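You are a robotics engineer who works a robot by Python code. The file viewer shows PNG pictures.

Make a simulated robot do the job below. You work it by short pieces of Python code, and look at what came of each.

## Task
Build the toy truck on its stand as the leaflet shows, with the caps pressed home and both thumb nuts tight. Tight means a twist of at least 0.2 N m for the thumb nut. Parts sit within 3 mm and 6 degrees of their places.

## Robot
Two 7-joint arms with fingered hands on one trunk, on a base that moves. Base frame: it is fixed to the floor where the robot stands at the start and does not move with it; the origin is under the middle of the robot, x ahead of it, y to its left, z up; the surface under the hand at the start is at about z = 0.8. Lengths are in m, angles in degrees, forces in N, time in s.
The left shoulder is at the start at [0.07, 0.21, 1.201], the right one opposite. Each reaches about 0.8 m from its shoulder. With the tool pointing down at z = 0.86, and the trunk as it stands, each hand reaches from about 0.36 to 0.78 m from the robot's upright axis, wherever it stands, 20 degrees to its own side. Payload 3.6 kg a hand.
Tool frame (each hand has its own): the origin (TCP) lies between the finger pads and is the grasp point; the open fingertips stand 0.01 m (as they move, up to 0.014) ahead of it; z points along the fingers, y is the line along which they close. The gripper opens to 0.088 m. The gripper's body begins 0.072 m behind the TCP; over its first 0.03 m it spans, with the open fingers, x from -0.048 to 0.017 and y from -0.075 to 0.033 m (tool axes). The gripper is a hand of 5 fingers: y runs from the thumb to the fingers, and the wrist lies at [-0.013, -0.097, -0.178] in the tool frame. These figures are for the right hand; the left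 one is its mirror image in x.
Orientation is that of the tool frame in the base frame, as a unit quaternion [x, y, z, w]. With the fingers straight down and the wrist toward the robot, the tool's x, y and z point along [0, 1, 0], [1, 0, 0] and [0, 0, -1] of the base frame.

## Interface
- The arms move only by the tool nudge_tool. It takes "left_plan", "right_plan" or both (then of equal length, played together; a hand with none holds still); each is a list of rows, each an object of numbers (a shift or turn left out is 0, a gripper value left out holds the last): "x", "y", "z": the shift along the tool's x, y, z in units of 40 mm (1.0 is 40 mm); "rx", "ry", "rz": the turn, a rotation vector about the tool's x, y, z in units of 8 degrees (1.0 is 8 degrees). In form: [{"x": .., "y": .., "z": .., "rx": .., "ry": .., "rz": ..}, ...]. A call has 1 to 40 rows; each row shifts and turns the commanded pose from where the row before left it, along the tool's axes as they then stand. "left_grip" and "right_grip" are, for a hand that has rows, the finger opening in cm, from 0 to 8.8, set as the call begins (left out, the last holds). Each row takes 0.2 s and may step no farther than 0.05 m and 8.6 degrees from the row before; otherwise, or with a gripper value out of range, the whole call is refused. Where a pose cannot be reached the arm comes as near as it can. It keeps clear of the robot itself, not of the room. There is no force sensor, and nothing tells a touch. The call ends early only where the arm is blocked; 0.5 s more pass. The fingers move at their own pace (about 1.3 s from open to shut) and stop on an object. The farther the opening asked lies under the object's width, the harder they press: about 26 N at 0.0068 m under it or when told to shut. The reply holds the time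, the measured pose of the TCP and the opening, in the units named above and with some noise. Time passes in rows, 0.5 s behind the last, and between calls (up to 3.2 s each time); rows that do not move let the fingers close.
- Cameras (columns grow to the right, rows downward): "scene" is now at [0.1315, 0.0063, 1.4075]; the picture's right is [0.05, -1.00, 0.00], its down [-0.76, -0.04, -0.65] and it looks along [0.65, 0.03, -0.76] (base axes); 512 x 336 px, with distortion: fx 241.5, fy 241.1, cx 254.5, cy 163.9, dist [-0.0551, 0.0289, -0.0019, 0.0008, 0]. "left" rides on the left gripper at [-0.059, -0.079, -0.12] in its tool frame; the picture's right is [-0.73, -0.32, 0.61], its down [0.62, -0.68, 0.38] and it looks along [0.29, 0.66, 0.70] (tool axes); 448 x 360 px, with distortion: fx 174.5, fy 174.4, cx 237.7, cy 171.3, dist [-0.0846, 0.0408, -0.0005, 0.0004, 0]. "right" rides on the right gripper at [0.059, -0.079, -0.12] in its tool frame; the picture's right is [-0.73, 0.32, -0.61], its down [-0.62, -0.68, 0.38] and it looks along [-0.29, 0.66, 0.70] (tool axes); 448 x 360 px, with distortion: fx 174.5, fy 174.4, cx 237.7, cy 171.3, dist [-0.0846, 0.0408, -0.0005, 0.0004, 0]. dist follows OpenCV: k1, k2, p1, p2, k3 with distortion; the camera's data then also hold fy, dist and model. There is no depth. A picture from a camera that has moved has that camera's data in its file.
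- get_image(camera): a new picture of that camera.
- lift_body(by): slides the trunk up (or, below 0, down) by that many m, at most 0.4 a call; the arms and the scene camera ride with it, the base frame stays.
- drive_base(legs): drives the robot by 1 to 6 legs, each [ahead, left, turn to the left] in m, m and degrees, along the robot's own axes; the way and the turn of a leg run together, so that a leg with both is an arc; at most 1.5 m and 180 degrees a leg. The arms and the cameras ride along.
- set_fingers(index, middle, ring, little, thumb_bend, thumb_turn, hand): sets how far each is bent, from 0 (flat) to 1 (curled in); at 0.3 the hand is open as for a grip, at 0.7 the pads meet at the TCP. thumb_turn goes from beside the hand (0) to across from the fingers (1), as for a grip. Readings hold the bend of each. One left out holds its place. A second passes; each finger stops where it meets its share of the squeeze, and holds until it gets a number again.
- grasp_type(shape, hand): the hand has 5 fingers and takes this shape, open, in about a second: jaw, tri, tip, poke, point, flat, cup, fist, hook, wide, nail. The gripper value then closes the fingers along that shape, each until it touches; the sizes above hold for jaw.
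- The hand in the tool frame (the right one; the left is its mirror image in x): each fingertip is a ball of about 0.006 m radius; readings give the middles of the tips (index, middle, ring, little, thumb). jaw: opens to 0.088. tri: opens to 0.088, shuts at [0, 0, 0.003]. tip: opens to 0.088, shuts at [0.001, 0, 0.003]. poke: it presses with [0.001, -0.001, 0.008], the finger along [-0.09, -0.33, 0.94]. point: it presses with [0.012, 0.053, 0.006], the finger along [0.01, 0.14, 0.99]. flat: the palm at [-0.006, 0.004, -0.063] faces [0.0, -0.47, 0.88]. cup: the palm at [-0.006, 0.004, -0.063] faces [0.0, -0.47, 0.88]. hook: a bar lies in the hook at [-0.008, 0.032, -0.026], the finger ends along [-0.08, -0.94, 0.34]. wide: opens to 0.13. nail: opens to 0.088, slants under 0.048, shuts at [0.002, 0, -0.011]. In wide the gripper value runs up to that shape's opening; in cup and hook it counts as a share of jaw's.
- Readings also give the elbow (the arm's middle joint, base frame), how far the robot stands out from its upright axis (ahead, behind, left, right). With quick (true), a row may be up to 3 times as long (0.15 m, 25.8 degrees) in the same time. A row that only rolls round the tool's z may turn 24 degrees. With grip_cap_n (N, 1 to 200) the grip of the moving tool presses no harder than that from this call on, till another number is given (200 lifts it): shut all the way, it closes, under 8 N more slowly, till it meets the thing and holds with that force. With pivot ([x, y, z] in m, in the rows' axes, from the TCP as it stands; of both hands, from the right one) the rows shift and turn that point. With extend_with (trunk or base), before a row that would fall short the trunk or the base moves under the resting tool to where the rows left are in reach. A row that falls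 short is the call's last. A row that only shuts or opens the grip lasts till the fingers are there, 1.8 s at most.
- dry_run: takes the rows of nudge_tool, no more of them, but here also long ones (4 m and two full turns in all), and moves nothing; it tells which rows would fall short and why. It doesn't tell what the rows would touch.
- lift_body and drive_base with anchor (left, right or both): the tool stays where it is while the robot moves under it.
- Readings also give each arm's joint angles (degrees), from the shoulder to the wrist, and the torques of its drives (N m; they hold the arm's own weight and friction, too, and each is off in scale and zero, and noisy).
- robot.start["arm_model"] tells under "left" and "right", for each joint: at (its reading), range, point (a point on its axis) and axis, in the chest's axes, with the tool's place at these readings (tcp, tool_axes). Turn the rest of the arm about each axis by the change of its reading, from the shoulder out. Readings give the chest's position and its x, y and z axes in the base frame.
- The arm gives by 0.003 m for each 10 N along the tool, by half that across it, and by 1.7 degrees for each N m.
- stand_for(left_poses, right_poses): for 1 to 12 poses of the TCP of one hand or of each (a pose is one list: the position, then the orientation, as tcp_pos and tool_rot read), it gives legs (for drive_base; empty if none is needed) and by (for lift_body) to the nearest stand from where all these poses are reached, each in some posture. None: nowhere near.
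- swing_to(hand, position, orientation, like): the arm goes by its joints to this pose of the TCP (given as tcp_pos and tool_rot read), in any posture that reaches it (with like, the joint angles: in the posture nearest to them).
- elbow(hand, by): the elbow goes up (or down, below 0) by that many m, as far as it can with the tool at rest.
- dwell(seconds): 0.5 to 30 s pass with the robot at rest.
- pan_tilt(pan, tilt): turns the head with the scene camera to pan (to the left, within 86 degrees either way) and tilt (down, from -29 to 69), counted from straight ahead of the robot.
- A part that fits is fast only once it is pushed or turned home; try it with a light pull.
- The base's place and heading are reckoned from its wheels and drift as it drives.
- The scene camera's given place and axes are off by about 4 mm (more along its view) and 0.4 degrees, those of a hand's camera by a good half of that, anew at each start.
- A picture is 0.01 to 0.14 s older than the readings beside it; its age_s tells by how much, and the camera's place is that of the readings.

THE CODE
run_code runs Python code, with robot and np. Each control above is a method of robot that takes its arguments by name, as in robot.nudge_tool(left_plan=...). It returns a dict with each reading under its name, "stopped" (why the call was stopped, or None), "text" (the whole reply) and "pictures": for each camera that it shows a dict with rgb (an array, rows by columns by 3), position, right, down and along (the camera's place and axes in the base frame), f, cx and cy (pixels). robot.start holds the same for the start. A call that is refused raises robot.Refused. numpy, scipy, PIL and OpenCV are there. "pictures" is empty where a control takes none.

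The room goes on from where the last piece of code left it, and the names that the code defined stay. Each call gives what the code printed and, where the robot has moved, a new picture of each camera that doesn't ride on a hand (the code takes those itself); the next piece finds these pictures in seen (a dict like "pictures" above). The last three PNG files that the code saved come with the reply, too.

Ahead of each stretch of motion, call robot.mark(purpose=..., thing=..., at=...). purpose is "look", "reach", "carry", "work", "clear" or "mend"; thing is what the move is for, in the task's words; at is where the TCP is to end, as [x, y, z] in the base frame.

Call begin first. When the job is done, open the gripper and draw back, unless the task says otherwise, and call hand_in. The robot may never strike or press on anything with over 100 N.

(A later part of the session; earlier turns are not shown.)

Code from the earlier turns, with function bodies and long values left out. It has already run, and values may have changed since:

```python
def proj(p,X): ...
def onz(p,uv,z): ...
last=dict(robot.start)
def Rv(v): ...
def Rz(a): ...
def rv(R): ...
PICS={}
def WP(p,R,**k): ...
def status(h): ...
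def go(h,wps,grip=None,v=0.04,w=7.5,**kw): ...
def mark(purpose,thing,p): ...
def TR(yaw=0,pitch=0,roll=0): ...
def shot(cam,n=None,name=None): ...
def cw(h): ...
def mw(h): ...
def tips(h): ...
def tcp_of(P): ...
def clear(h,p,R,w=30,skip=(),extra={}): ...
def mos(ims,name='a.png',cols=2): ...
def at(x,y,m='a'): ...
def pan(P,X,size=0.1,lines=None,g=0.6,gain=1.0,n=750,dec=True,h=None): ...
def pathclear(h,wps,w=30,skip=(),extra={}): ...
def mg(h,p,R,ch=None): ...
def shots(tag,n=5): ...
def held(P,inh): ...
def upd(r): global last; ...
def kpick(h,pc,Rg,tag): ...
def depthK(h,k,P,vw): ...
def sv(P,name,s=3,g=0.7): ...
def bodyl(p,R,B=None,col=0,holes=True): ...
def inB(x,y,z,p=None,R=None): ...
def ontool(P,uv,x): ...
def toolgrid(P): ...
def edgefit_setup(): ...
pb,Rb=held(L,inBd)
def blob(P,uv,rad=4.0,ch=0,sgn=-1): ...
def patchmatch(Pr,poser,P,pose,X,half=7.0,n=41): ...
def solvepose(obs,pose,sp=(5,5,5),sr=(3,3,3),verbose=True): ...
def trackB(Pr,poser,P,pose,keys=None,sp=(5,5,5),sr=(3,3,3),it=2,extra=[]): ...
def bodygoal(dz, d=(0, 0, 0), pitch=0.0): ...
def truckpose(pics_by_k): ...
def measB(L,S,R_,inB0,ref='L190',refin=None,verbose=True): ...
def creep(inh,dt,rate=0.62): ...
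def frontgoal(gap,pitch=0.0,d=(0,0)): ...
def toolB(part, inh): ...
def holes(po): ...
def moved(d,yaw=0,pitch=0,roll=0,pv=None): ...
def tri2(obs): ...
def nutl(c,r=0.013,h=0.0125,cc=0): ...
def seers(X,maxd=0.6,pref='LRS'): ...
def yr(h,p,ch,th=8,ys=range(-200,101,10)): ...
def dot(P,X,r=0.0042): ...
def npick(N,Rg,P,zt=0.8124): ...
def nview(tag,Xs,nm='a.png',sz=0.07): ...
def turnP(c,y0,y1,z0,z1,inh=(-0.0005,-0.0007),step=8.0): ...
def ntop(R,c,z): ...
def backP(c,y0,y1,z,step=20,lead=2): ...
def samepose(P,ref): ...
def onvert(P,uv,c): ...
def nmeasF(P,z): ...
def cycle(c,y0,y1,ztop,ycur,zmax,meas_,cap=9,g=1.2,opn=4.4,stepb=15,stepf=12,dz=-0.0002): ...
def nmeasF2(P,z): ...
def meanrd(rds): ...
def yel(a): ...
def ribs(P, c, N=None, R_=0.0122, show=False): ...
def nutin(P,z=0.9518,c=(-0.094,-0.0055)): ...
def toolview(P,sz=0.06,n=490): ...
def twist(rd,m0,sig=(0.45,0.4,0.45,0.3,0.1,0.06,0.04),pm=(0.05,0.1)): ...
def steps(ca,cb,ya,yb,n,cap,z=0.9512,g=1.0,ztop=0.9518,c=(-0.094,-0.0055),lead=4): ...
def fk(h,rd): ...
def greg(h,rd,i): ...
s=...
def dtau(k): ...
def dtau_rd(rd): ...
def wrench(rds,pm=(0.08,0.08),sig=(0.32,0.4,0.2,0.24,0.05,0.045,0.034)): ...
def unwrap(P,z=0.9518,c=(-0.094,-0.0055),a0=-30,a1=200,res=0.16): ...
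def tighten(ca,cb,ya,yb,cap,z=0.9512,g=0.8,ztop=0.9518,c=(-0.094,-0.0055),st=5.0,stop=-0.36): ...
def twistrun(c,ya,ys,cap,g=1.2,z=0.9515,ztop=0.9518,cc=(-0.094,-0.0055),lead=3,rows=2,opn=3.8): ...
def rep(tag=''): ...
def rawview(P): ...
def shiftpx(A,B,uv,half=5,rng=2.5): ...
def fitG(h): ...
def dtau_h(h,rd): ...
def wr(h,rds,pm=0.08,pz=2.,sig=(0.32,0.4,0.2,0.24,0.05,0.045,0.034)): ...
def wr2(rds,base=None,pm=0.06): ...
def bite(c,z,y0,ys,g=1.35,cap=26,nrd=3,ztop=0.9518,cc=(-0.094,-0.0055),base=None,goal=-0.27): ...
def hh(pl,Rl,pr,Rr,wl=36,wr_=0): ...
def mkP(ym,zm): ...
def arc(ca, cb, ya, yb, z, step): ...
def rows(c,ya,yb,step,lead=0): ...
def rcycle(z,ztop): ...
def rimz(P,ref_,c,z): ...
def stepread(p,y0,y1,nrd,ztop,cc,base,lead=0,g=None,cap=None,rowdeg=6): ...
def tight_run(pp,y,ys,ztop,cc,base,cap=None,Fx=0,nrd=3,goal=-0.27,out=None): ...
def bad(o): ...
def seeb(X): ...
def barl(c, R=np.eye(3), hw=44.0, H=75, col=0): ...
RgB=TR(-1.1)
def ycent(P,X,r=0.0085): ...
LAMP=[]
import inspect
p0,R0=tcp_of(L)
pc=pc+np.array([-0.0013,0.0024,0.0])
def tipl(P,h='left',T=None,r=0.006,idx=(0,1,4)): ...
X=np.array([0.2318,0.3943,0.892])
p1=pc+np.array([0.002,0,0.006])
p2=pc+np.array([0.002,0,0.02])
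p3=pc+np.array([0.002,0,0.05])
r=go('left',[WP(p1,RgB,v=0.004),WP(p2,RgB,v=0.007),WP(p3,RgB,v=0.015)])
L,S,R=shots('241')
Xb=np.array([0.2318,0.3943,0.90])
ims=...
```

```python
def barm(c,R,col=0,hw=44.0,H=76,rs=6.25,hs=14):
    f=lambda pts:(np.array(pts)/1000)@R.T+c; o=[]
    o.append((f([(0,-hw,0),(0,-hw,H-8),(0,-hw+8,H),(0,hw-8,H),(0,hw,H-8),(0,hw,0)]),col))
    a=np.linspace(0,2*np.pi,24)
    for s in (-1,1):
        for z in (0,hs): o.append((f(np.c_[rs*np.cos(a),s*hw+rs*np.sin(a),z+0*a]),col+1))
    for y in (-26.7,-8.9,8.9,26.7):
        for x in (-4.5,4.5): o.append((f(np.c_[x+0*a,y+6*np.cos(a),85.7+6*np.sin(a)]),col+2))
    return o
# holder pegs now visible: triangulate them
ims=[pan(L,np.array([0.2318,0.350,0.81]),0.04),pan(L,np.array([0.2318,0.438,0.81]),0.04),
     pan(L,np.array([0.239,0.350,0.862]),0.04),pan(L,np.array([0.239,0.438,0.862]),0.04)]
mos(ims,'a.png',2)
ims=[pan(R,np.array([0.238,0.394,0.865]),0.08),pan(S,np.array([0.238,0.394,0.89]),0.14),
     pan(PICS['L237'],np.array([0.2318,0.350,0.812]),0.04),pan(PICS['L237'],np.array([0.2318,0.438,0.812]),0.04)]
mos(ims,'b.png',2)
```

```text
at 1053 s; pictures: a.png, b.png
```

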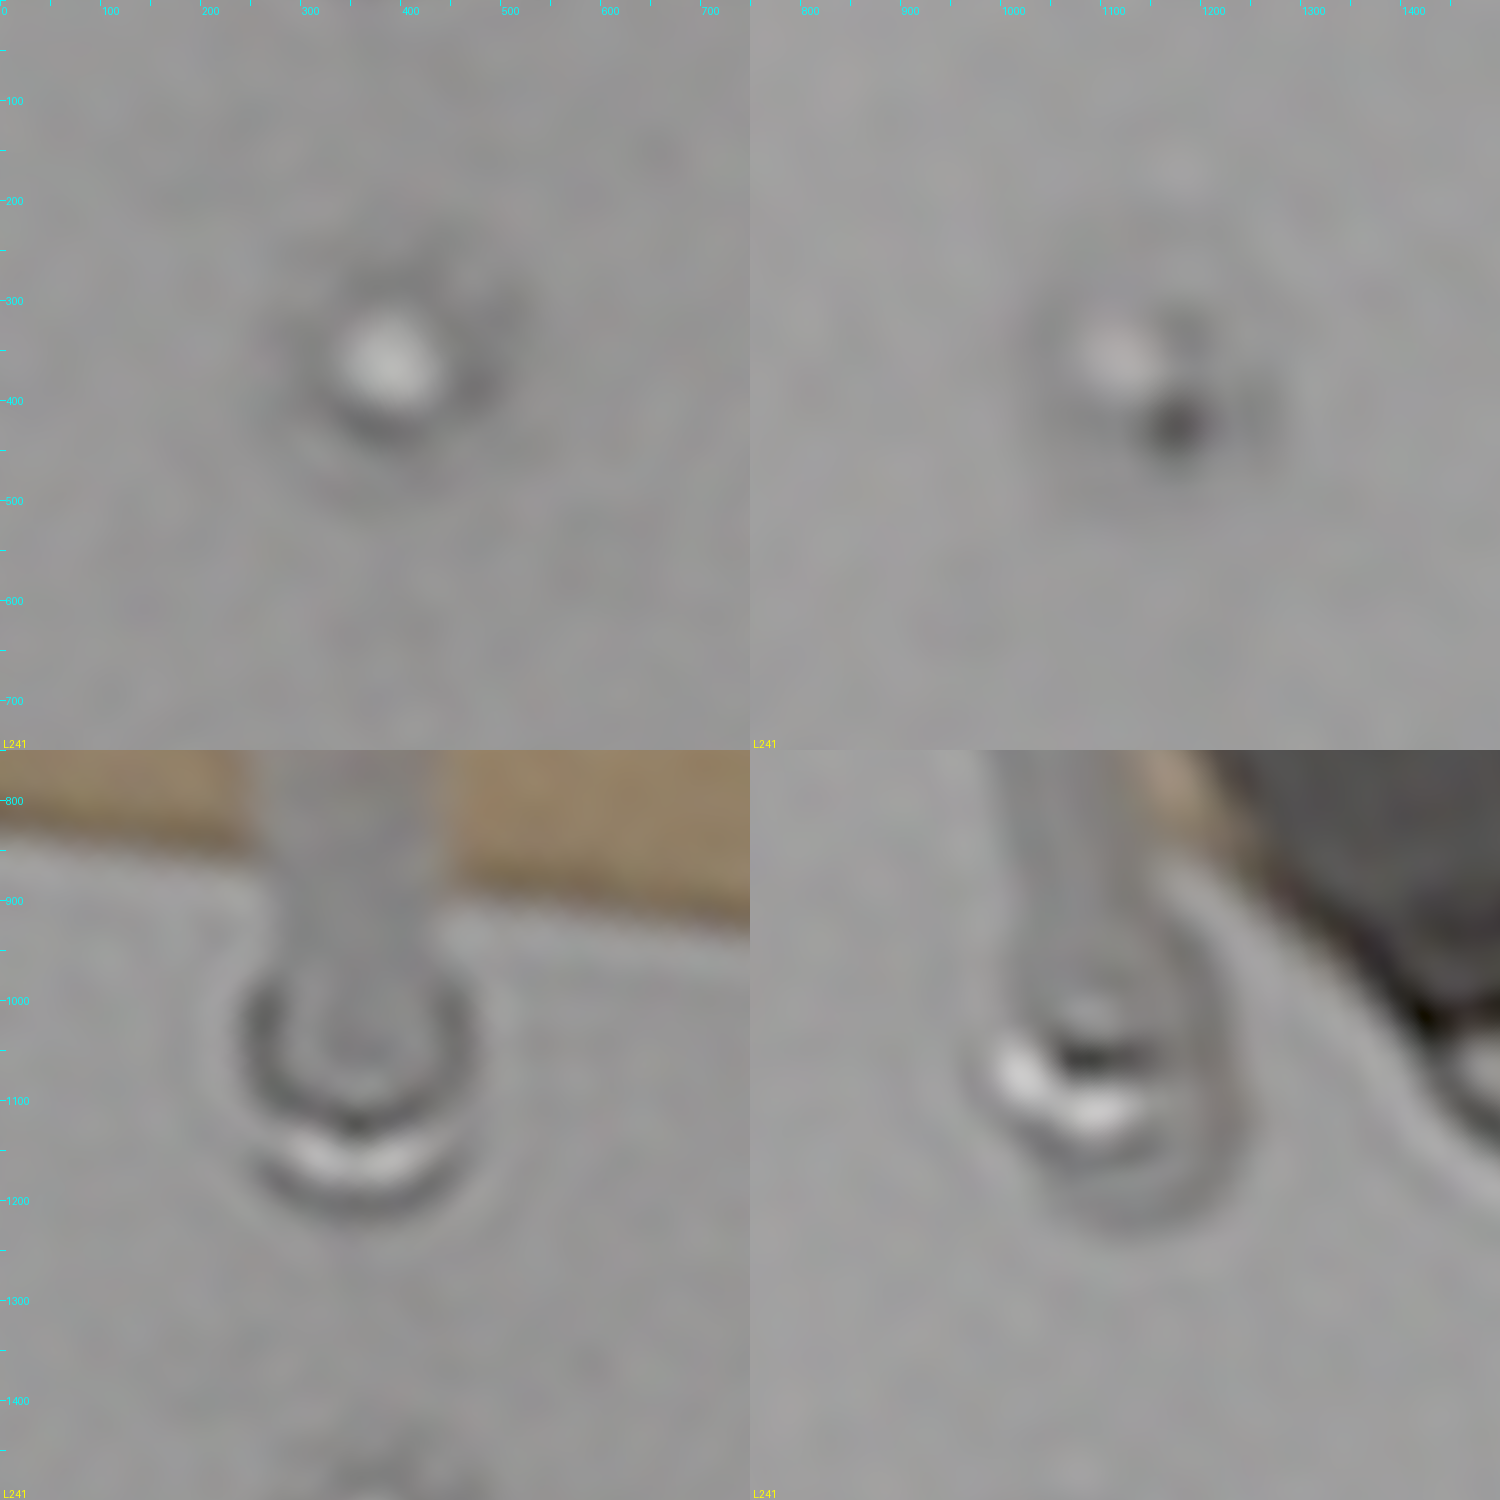

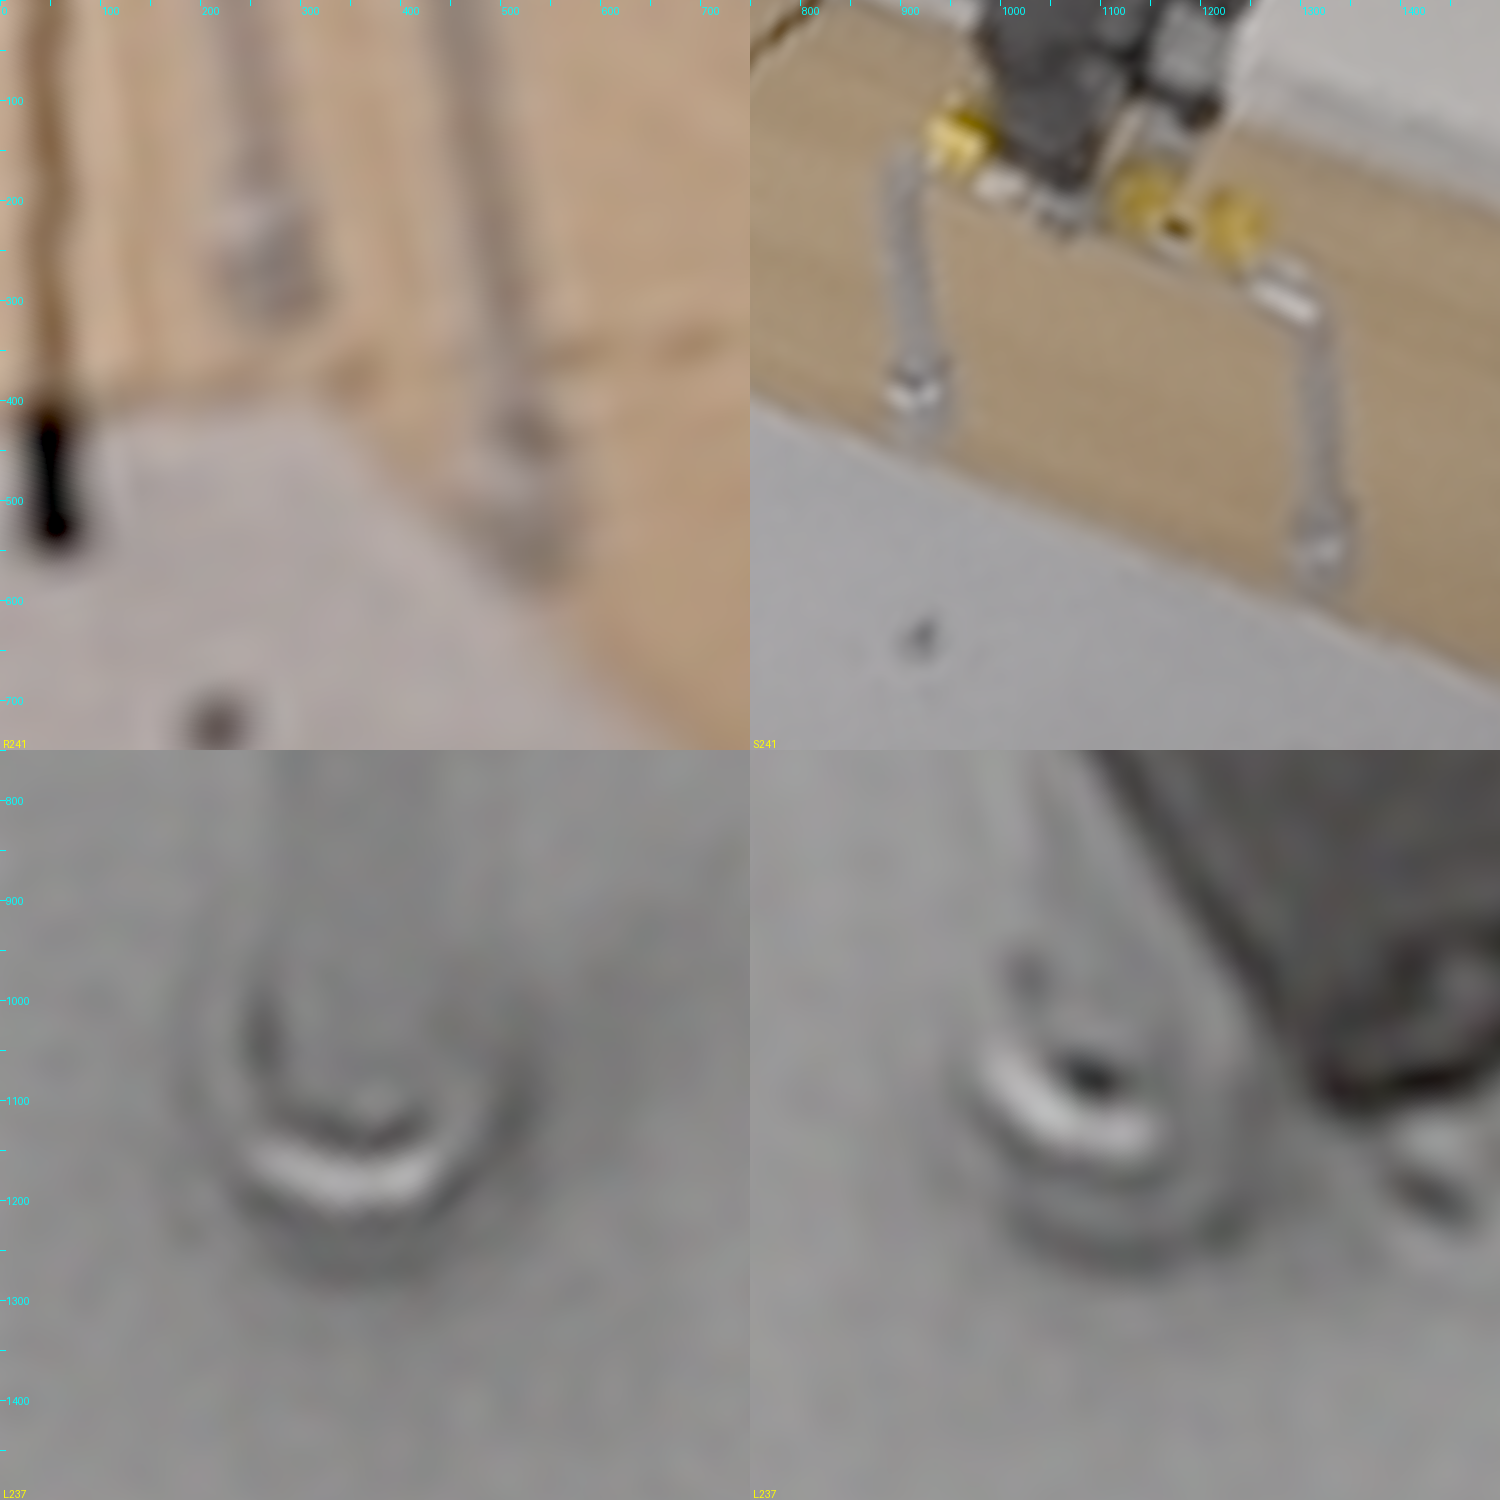

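```python
from scipy.optimize import least_squares
obs=[(at(358,1090,'a'),(0,-44,7),1.),(at(1112,1082,'a'),(0,44,7),1.),
     (at(522,520,'b'),(0,-44,7),.7),(at(270,265,'b'),(0,44,7),.7),
     (at(1320,548,'b'),(0,-44,7),.7),(at(917,405,'b'),(0,44,7),.7),
     (at(958,138,'b'),(0,26.7,85.7),.4),(at(1148,205,'b'),(0,-8.9,85.7),.4),(at(1235,228,'b'),(0,-26.7,85.7),.4)]
for i,y in ((0,-26.7),(1,-8.9)):
    obs.append(((L,ycent(L,LAMP[i]+np.array([-0.001,0,0.05]))),(0,y,85.7),1.5))
# holder pegs
pegL=[onz(*at(388,385,'a'),0.809),onz(*at(1145,385,'a'),0.809)]
print(np.round(np.array(pegL)*1e3,1),np.linalg.norm(pegL[0]-pegL[1]))
offs={}
for P in (R,S):
    d=[blob(P,proj(P,x).ravel(),3.0)-proj(P,x).ravel() for x in pegL]; print(P['name'],np.round(d,2)); offs[P['name']]=np.mean(d,0)
def fitbar(obs,x0,offs={}):
    def res(x):
        Rr=Rv(x[3:]) ; o=[]
        for (P,uv),q,w in obs: o+=list(w*(proj(P,x[:3]/1e3+Rr@np.array(q)/1e3).ravel()+offs.get(P['name'],0)-uv))
        return o
    s=least_squares(res,x0); return s
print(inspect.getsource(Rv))
s=fitbar(obs,np.r_[238,394,855,0,-6,-1.],offs); print(np.round(s.x,1)); print(np.round(s.fun,1))
cb=s.x[:3]/1e3; Rb=Rv(s.x[3:])
p0,R0=tcp_of(L); inhB=(R0.T@(cb-p0),R0.T@Rb); print(np.round(inhB[0]*1e3,1))
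ims=[pan(L,Xb,0.16,g=0.7,lines=barm(cb,Rb)),pan(R,Xb-[0,0,0.02],0.16,lines=barm(cb,Rb)),pan(S,Xb-[0,0,0.02],0.16,lines=barm(cb,Rb)),pan(PICS['L237'],Xb-[0,0,0.05],0.16,g=0.7,lines=barm(np.r_[(pegL[0]+pegL[1])[:2]/2,0.805],Rz(-0.5)))]
mos(ims,'c.png',2)
```

```text
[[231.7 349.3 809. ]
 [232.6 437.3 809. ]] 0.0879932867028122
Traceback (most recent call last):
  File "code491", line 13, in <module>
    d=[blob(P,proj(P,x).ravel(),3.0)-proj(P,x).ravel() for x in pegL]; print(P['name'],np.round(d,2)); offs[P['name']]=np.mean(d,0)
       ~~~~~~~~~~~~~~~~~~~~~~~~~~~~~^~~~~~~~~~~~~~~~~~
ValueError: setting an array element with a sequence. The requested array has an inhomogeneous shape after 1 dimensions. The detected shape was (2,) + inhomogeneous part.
at 1053 s; pictures: none, as the robot has not moved
```

```python
for P in (R,S):
    d=[blob(P,proj(P,x).ravel(),3.0)[0]-proj(P,x).ravel() for x in pegL]; print(P['name'],np.round(d,2)); offs[P['name']]=np.mean(d,0)
def fitbar(obs,x0,offs={}):
    def res(x):
        Rr=Rv(x[3:]) ; o=[]
        for (P,uv),q,w in obs: o+=list(w*(proj(P,x[:3]/1e3+Rr@np.array(q)/1e3).ravel()+offs.get(P['name'],0)-uv))
        return o
    s=least_squares(res,x0); return s
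s=fitbar(obs,np.r_[238,394,855,0,-6,-1.],offs); print(np.round(s.x,1)); print(np.round(s.fun,1))
cb=s.x[:3]/1e3; Rb=Rv(s.x[3:])
p0,R0=tcp_of(L); inhB=(R0.T@(cb-p0),R0.T@Rb); print(np.round(inhB[0]*1e3,1))
ims=[pan(L,Xb,0.16,g=0.7,lines=barm(cb,Rb)),pan(R,Xb-[0,0,0.02],0.16,lines=barm(cb,Rb)),pan(S,Xb-[0,0,0.02],0.16,lines=barm(cb,Rb)),pan(PICS['L237'],Xb-[0,0,0.05],0.16,g=0.7,lines=barm(np.r_[(pegL[0]+pegL[1])[:2]/2,0.805],Rz(-0.5)))]
mos(ims,'c.png',2)
```

```text
R241 [[ 0.16 -0.26]
 [ 0.05 -0.22]]
S241 [[-0.   -0.12]
 [-0.15  0.12]]
[241.3 395.8 855.6   1.4  -8.    0.8]
[-0.2  0.3  0.1 -0.1  0.2  0.1  0.  -0.1  0.5  0.1  0.3 -0.2  0.4 -0.2 -0.2 -0.2 -0.  -0.   0.2 -0.4 -0.2  0.4]
[ 2.5  6.7 88.1]
at 1053 s; pictures: c.png
```

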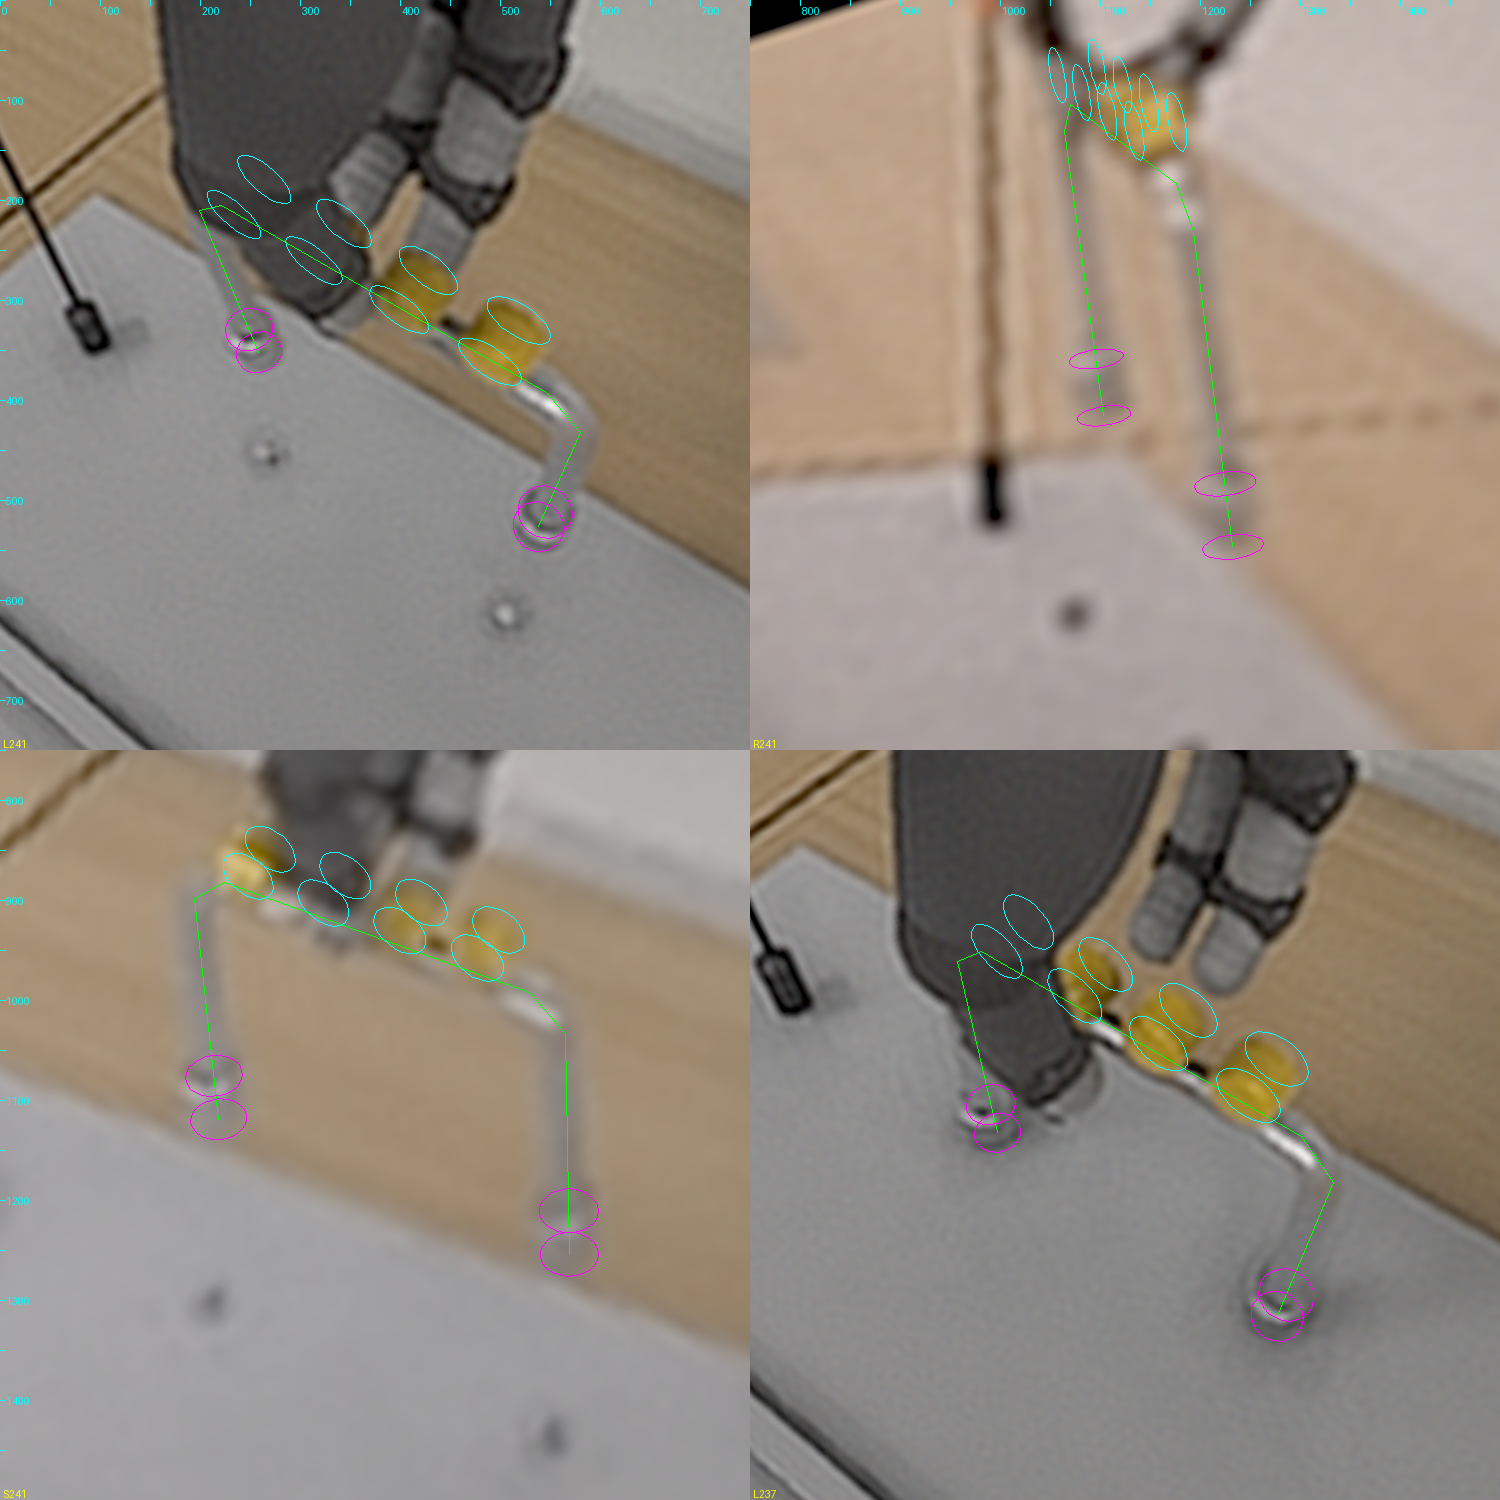

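```python
def barTool(c,Rb_=np.eye(3)):
    Rt=Rb_@inhB[1].T; return c-Rt@inhB[0],Rt
cT=np.array([0.0673,-0.0055,0.9117])
pT,RT=barTool(cT); print(pT,rv(RT@TR(0).T))
ph,_=barTool(cT+[0,0.015,0.045])
Rm=Rv(rv(RT@RgB.T)*0.4)@RgB
wps=[WP(np.array([0.19,0.37,0.99]),Rm),WP(np.array([0.10,0.28,1.04]),RT),WP(np.array([0.072,0.13,1.052]),RT),WP(ph+[0,0.02,0.003],RT,v=0.03),WP(ph,RT,v=0.015)]
go('left',wps,dry=True)
print(pathclear('left',wps,10,skip=('rb1','rb2','rbT')))
print(mg('left',pT,RT),clear('left',pT,RT,10,skip=('rb1','rb2','rbT')))
print(hh(pT,RT,*mw('right')))
```

```text
[ 0.0724 -0.005   0.9999] [-1.8941  7.7079 -2.4006]
16 rows: every row is in reach
[(78, 'antenna', 16), (97, 'antenna', 16), (126, 'antenna', 16), (158, 'antenna', 16), (192, 'antenna', 16), (203, 'wRL', 0), (181, 'wRL', 0), (159, 'wRL', 0), (136, 'cab', 0), (107, 'cab', 0), (87, 'cab', 0), (72, 'cab', 9), (64, 'cab', 9), (63, 'cab', 9), (62, 'cab', 9), (60, 'cab', 9)]
21 (17, 'cab', 9)
141
at 1053 s; pictures: scene
```

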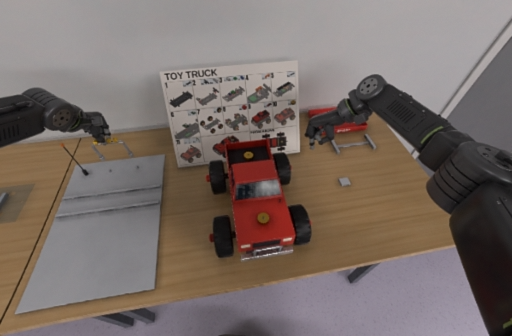

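```python
r=go('left',wps,v=0.035)
tips('left')
L,S,R=shots('242')
cb,Rb=held(L,inhB); print(np.round(cb*1e3,1),np.round(rv(Rb),1))
ims=[pan(L,np.array([0.067,0.0,0.94]),0.16,g=0.55,lines=barm(cb,Rb)),pan(R,np.array([0.067,0.0,0.97]),0.18,lines=barm(cb,Rb)),pan(S,np.array([0.067,0.0,0.98]),0.18,lines=barm(cb,Rb)),pan(L,np.array([0.067,0.0,0.94]),0.16,g=0.45)]
mos(ims,'a.png',2)
```

```text
left tcp [0.0722 0.0086 1.0453] err mm [-0.2 -1.4  0.4] deg [ 0.2 -0.1 -0.4] w 0.0034 q [112.2, 23.0, -113.1, 100.8, 77.2, -69.8, 92.6]
fingers 0.0034 bend [0.7, 0.72, 0.97, 0.98, 0.65, 1.0] tips [[-7.0, 5.3, 2.8], [8.3, 3.6, -0.3], [21.2, -6.2, -49.3], [30.3, -6.4, -53.8], [0.1, -12.6, 3.1]]
[ 67.3   7.9 956.5] [ 0.1 -0.1 -0.3]
at 1058 s; pictures: scene, a.png
```

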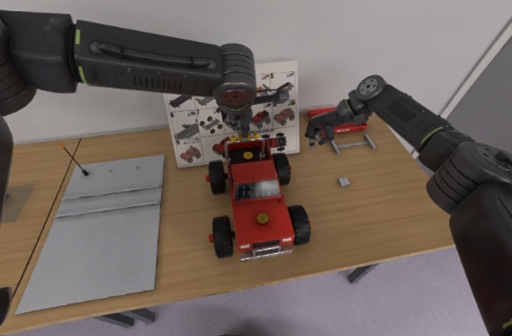

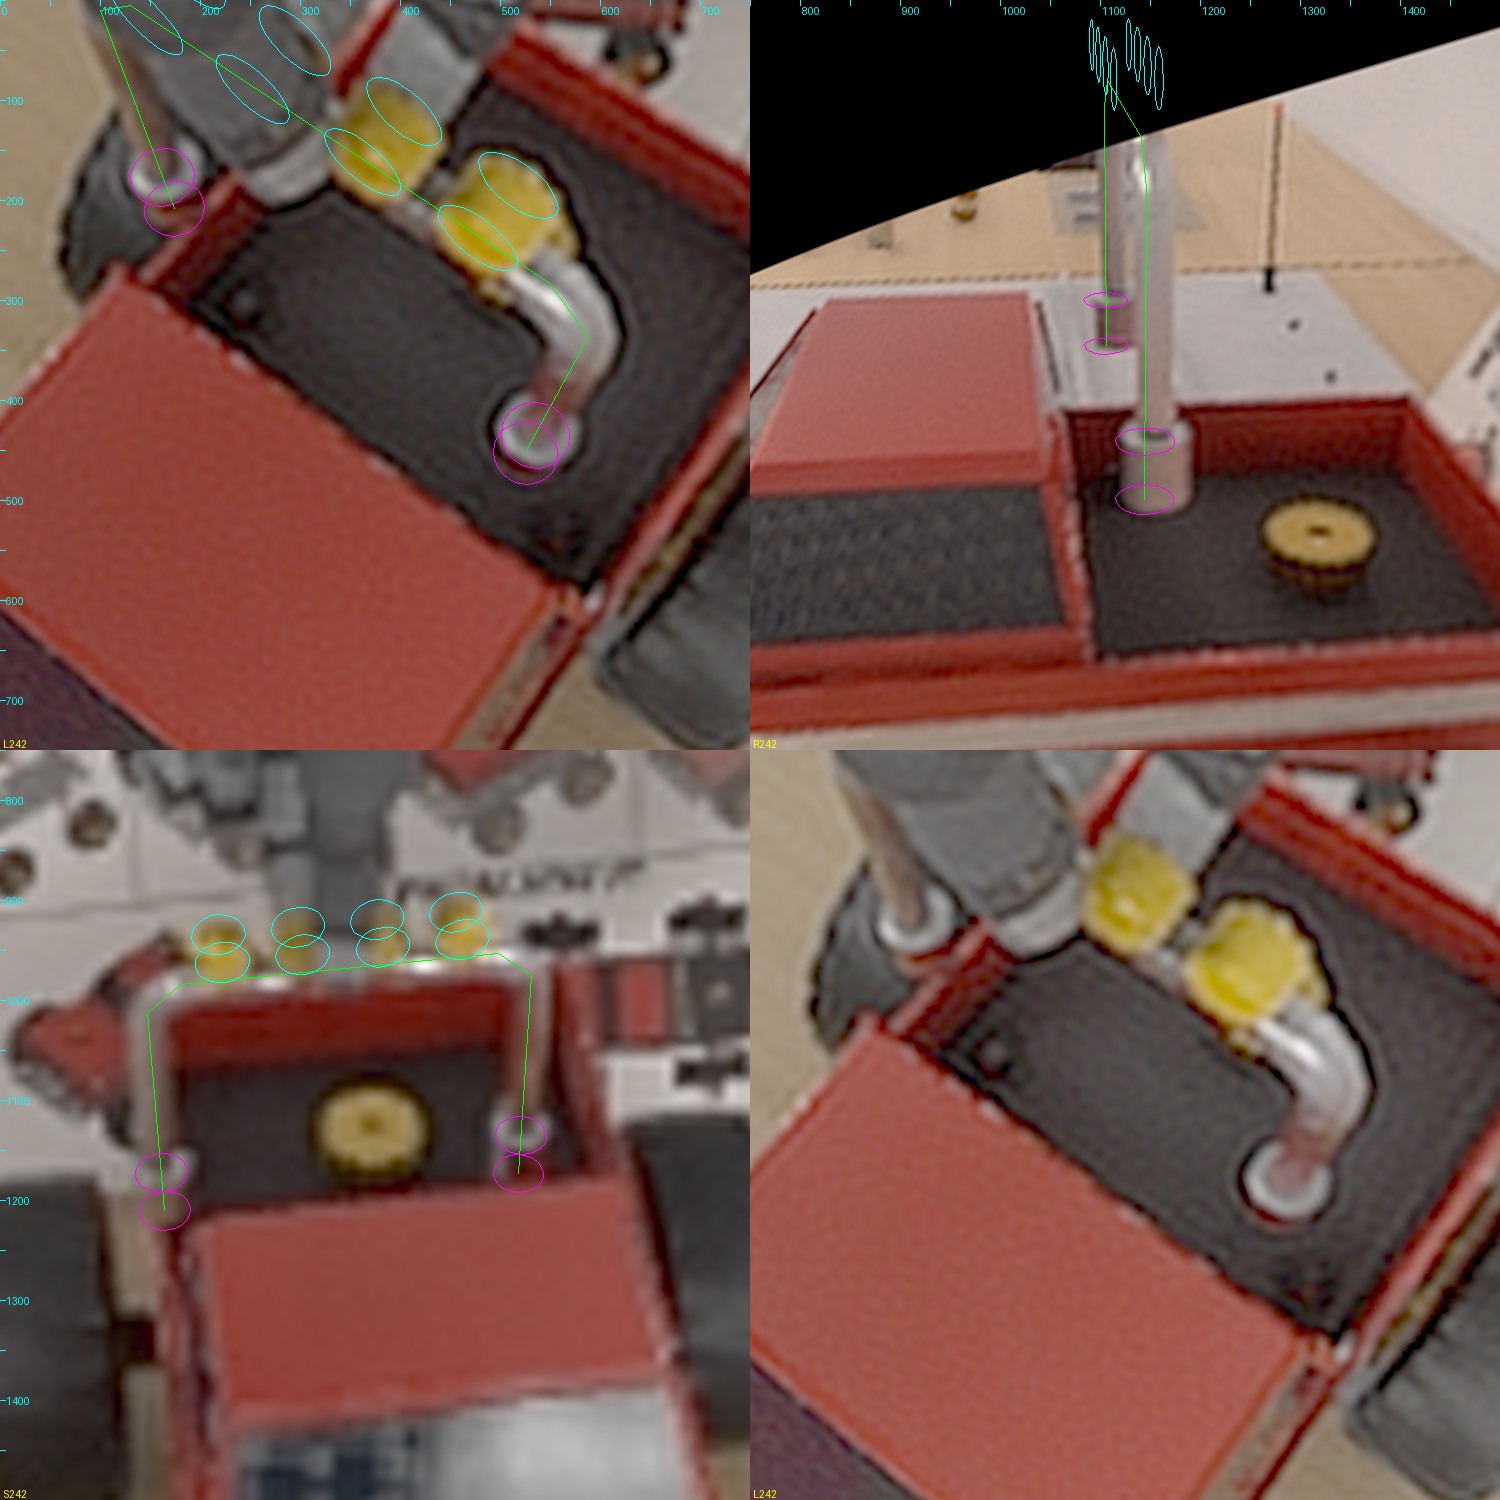

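```python
pgN=np.array([0.067,-0.0495,0.924]); pgF=np.array([0.0675,0.0386,0.924])
def pegl(c,r=0.00275,h=0.0123,col=0):
    a=np.linspace(0,2*np.pi,24); return [(c+np.c_[r*np.cos(a),r*np.sin(a),0*a-z],col) for z in (0,h)]
sN=cb+Rb@np.array([0,-0.044,0.014]); sF=cb+Rb@np.array([0,0.044,0.014])
ims=[pan(L,pgN,0.03,g=0.6,gain=3.5,n=500),pan(L,pgF,0.03,g=0.6,gain=3.5,n=500),pan(PICS['R241'],pgF,0.04,g=0.6,gain=3.5,n=500),
     pan(L,pgN,0.03,g=0.6,gain=3.5,n=500,lines=pegl(pgN)),pan(L,pgF,0.03,g=0.6,gain=3.5,n=500,lines=pegl(pgF)),pan(PICS['R241'],pgF,0.04,g=0.6,gain=3.5,n=500,lines=pegl(pgF)),
     pan(L,sN,0.03,g=0.7,n=500),pan(L,sF,0.03,g=0.7,n=500),pan(R,(sN+sF)/2-[0,0,0.005],0.07,g=0.7,n=500)]
mos(ims,'a.png',3)
```

```text
at 1058 s; pictures: a.png
```

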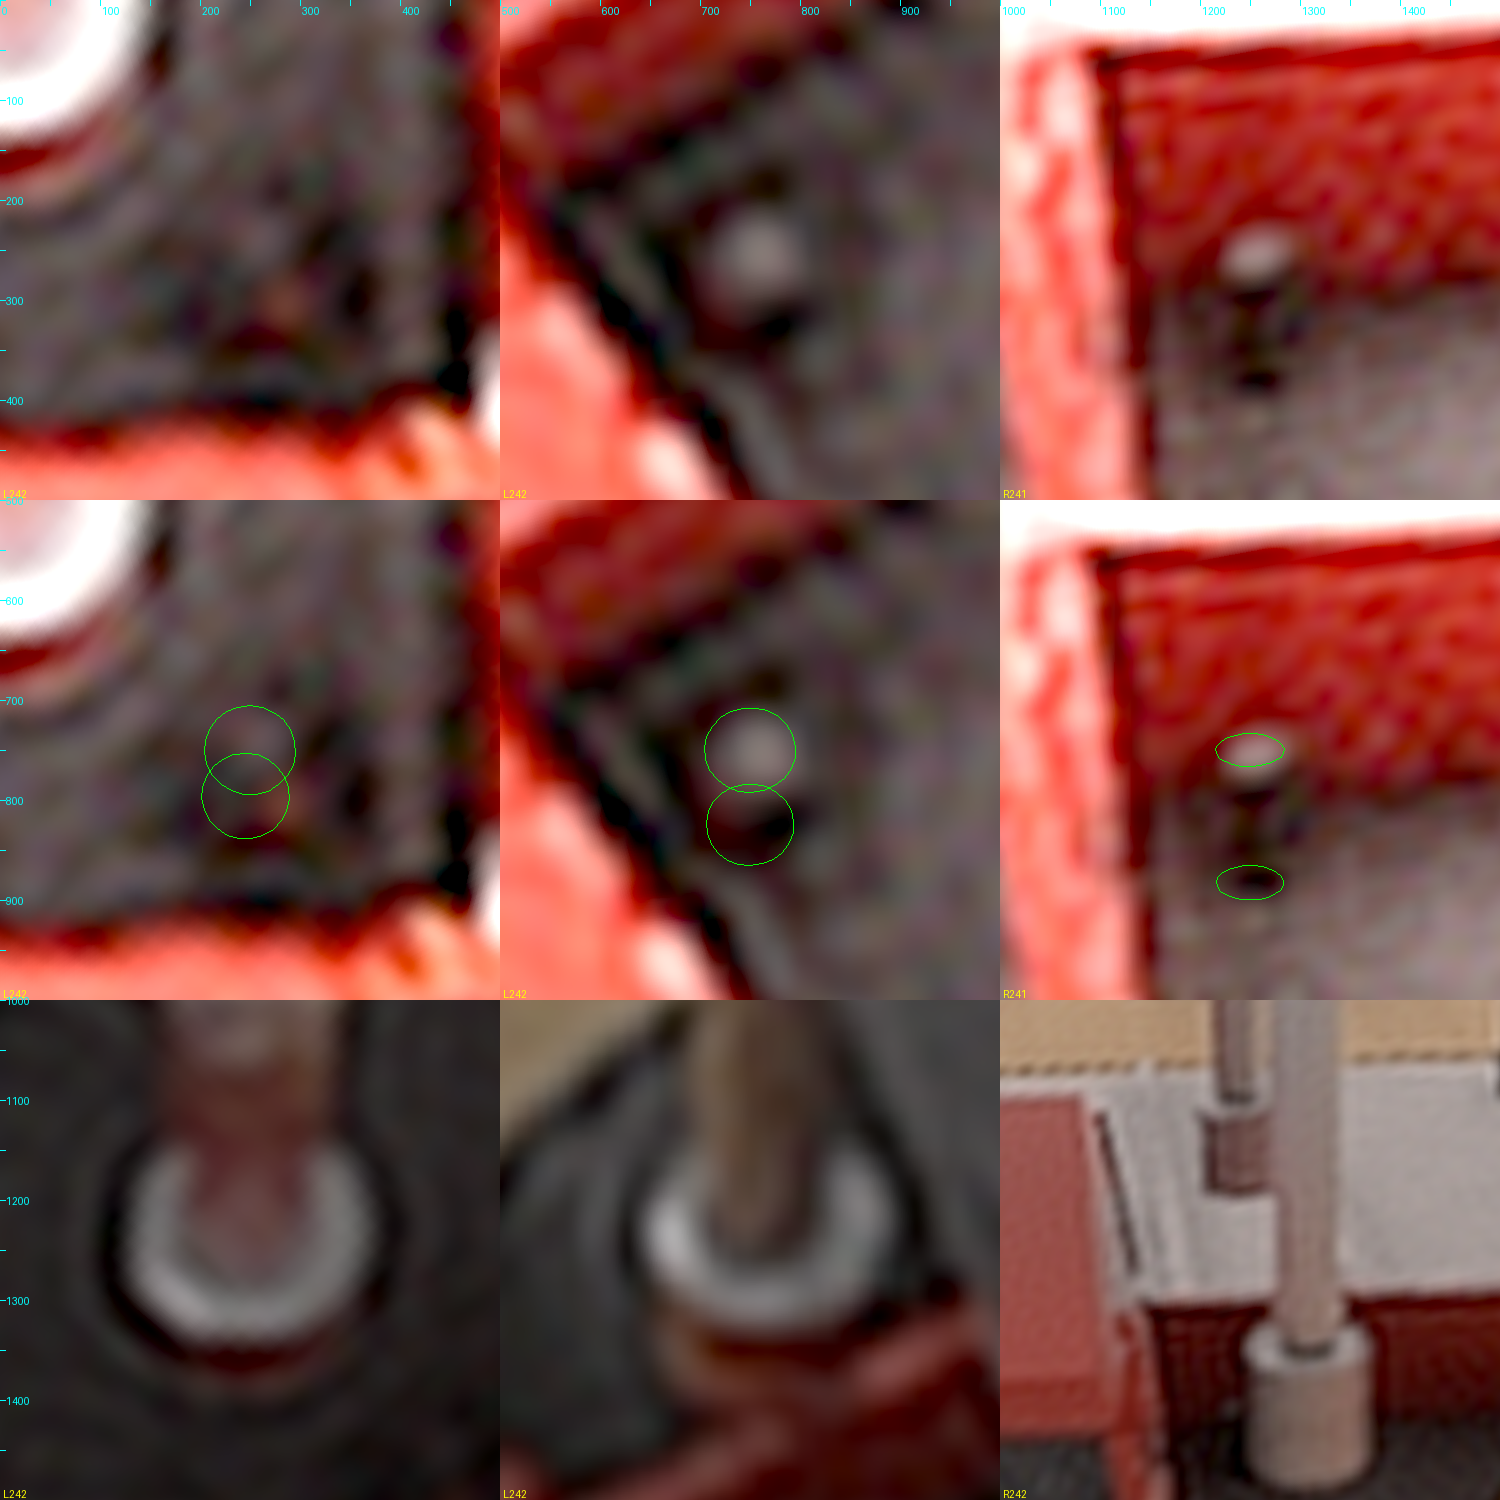

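```python
def avgpose(names):
    Ps=[PICS[n] for n in names]; Q=dict(Ps[-1])
    for k in ('position','right','down','along'):
        v=np.mean([np.asarray(P[k]) for P in Ps],0); Q[k]=v if k=='position' else v/np.linalg.norm(v)
    return Q
Rref=avgpose(['R235','R236','R237','R238','R240','R241','R242'])
def fixp(o,ref): return (samepose(o[0],ref),o[1])
oF=[at(762,255,'a'),fixp(at(1256,254,'a'),Rref)]
XF,e=tri2(oF); print(np.round(XF*1e3,1),e)
XN=onz(*at(265,247,'a'),XF[2]); print(np.round(XN*1e3,1),np.linalg.norm(XN-XF))
obs=[(at(248,1228,'a'),(0,-44,14),1.5),(at(768,1222,'a'),(0,44,14),1.5),
     (fixp(at(1310,1345,'a'),Rref),(0,-44,14),1.),(fixp(at(1310,1463,'a'),Rref),(0,-44,0),.6),(fixp(at(1247,1112,'a'),Rref),(0,44,14),.6)]
for i,y in ((0,-26.7),(1,-8.9)):
    obs.append(((L,ycent(L,cb+Rb@np.array([0,y,85.7])/1e3,0.007)),(0,y,85.7),0.5))
s=fitbar(obs,np.r_[cb*1e3,0,0,0.]); print(np.round(s.x,1)); print(np.round(s.fun,1))
cb2=s.x[:3]/1e3; Rb2=Rv(s.x[3:])
ims=[pan(L,np.array([0.067,0.0,0.96]),0.14,g=0.55,lines=barm(cb2,Rb2,rs=7.3)),pan(samepose(R,Rref),np.array([0.067,0.0,0.985]),0.14,lines=barm(cb2,Rb2,rs=7.3)),pan(S,np.array([0.067,0.0,0.99]),0.14,lines=barm(cb2,Rb2,rs=7.3))]
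mos(ims,'b.png',2)
```

```text
[ 67.9  37.9 924. ] [array([0.01, 0.01]), array([ 0.02, -0.  ])]
[ 67.2 -50.4 924. ] 0.08830487835556224
[ 69.8   8.2 957.5   0.1  -2.9  -0.6]
[-0.4 -0.5  0.1 -0.6 -0.9  1.1 -0.2 -0.3 -1.1 -0.9 -0.2  0.1 -0.5  0.4]
at 1058 s; pictures: b.png
```

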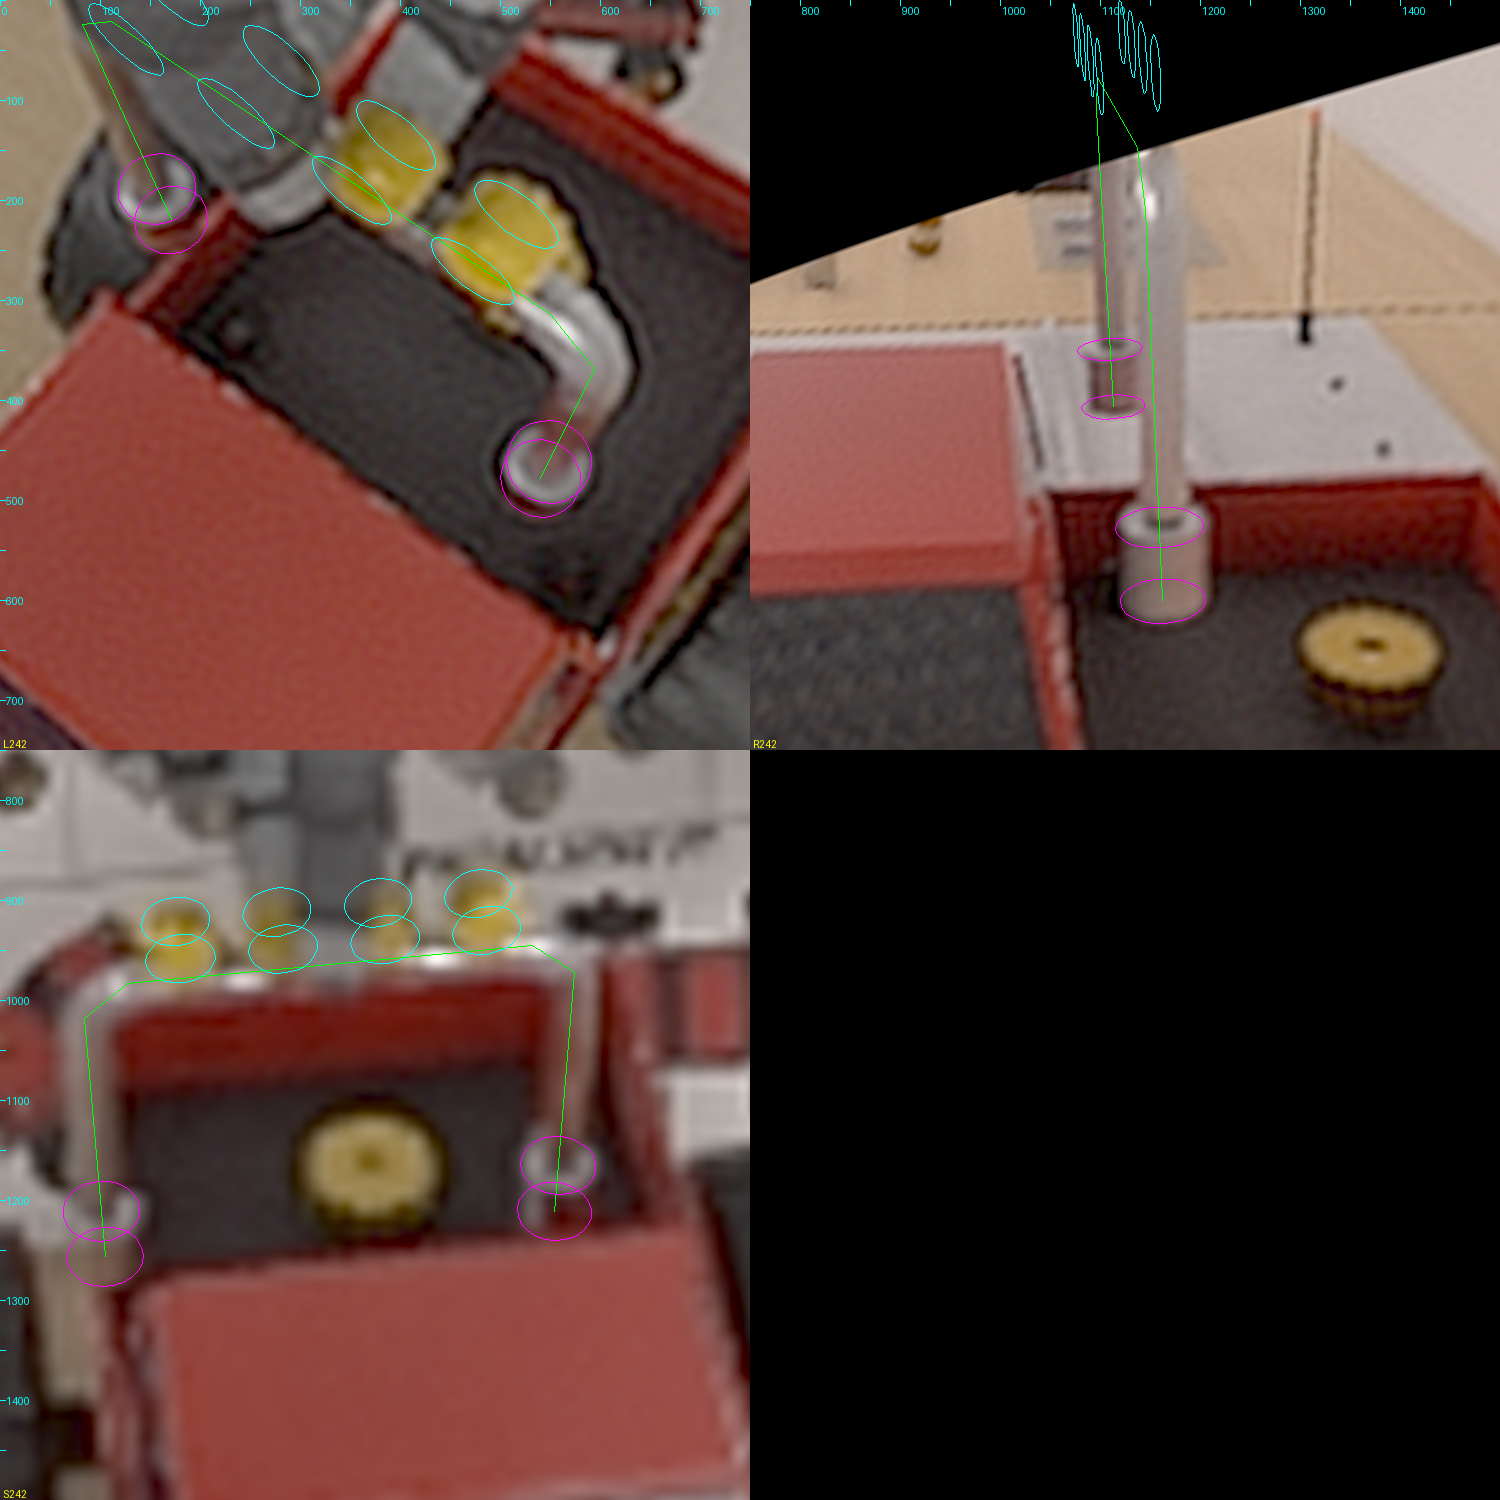

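```python
cb2=np.array([0.0695,0.0082,0.9572]); Rb2=Rv([0.1,-1.8,-0.6])
p0,R0=tcp_of(L); inhB=(R0.T@(cb2-p0),R0.T@Rb2)
cT=np.r_[(XF+XN)[:2]/2,0.9117]; RbT=Rz(-0.45)
pcm,Rcm=cw('left'); dP=pcm-p0; dR=Rcm@R0.T; print(np.round(dP*1e3,1),np.round(rv(dR),2))
ph,Rt=barTool(cT+[0,0,0.0165],RbT); pa,_=barTool(cT+[0,0.001,0.036],RbT)
r=go('left',[WP(pa+dP*[1,0.3,1],dR@Rt,v=0.012),WP(ph+dP*[1,0.3,1],dR@Rt,v=0.009)])
print(np.round(wr('left',last)[0],1))
L,S,R=shots('243'); R=samepose(R,Rref)
cb,Rb=held(L,inhB); print(np.round(cb*1e3,1),np.round(rv(Rb),1))
ln=barm(cb,Rb,rs=7.3)+pegl(XF,col=3)+pegl(XN,col=3)
ims=[pan(L,np.array([0.067,0.0,0.93]),0.14,g=0.5,lines=ln),pan(R,np.array([0.067,0.0,0.96]),0.12,lines=ln),pan(L,XF,0.04,g=0.6,gain=2.5),pan(R,XF+[0,0,0.005],0.06,g=0.6,gain=2)]
mos(ims,'a.png',2)
```

```text
[0.1 1.8 0.1] [-0.15  0.07  0.32]
left tcp [ 0.0735 -0.0078  1.0145] err mm [ 0.3 -2.2 -1.3] deg [-0.1  0.  -0.6] w 0.0034 q [108.5, 19.7, -114.3, 96.9, 76.4, -67.3, 93.2]
[ 0.2 -0.5 -0.3]
[ 68.3  -8.1 926.6] [-0.3 -0.  -0.6]
at 1059 s; pictures: scene, a.png
```

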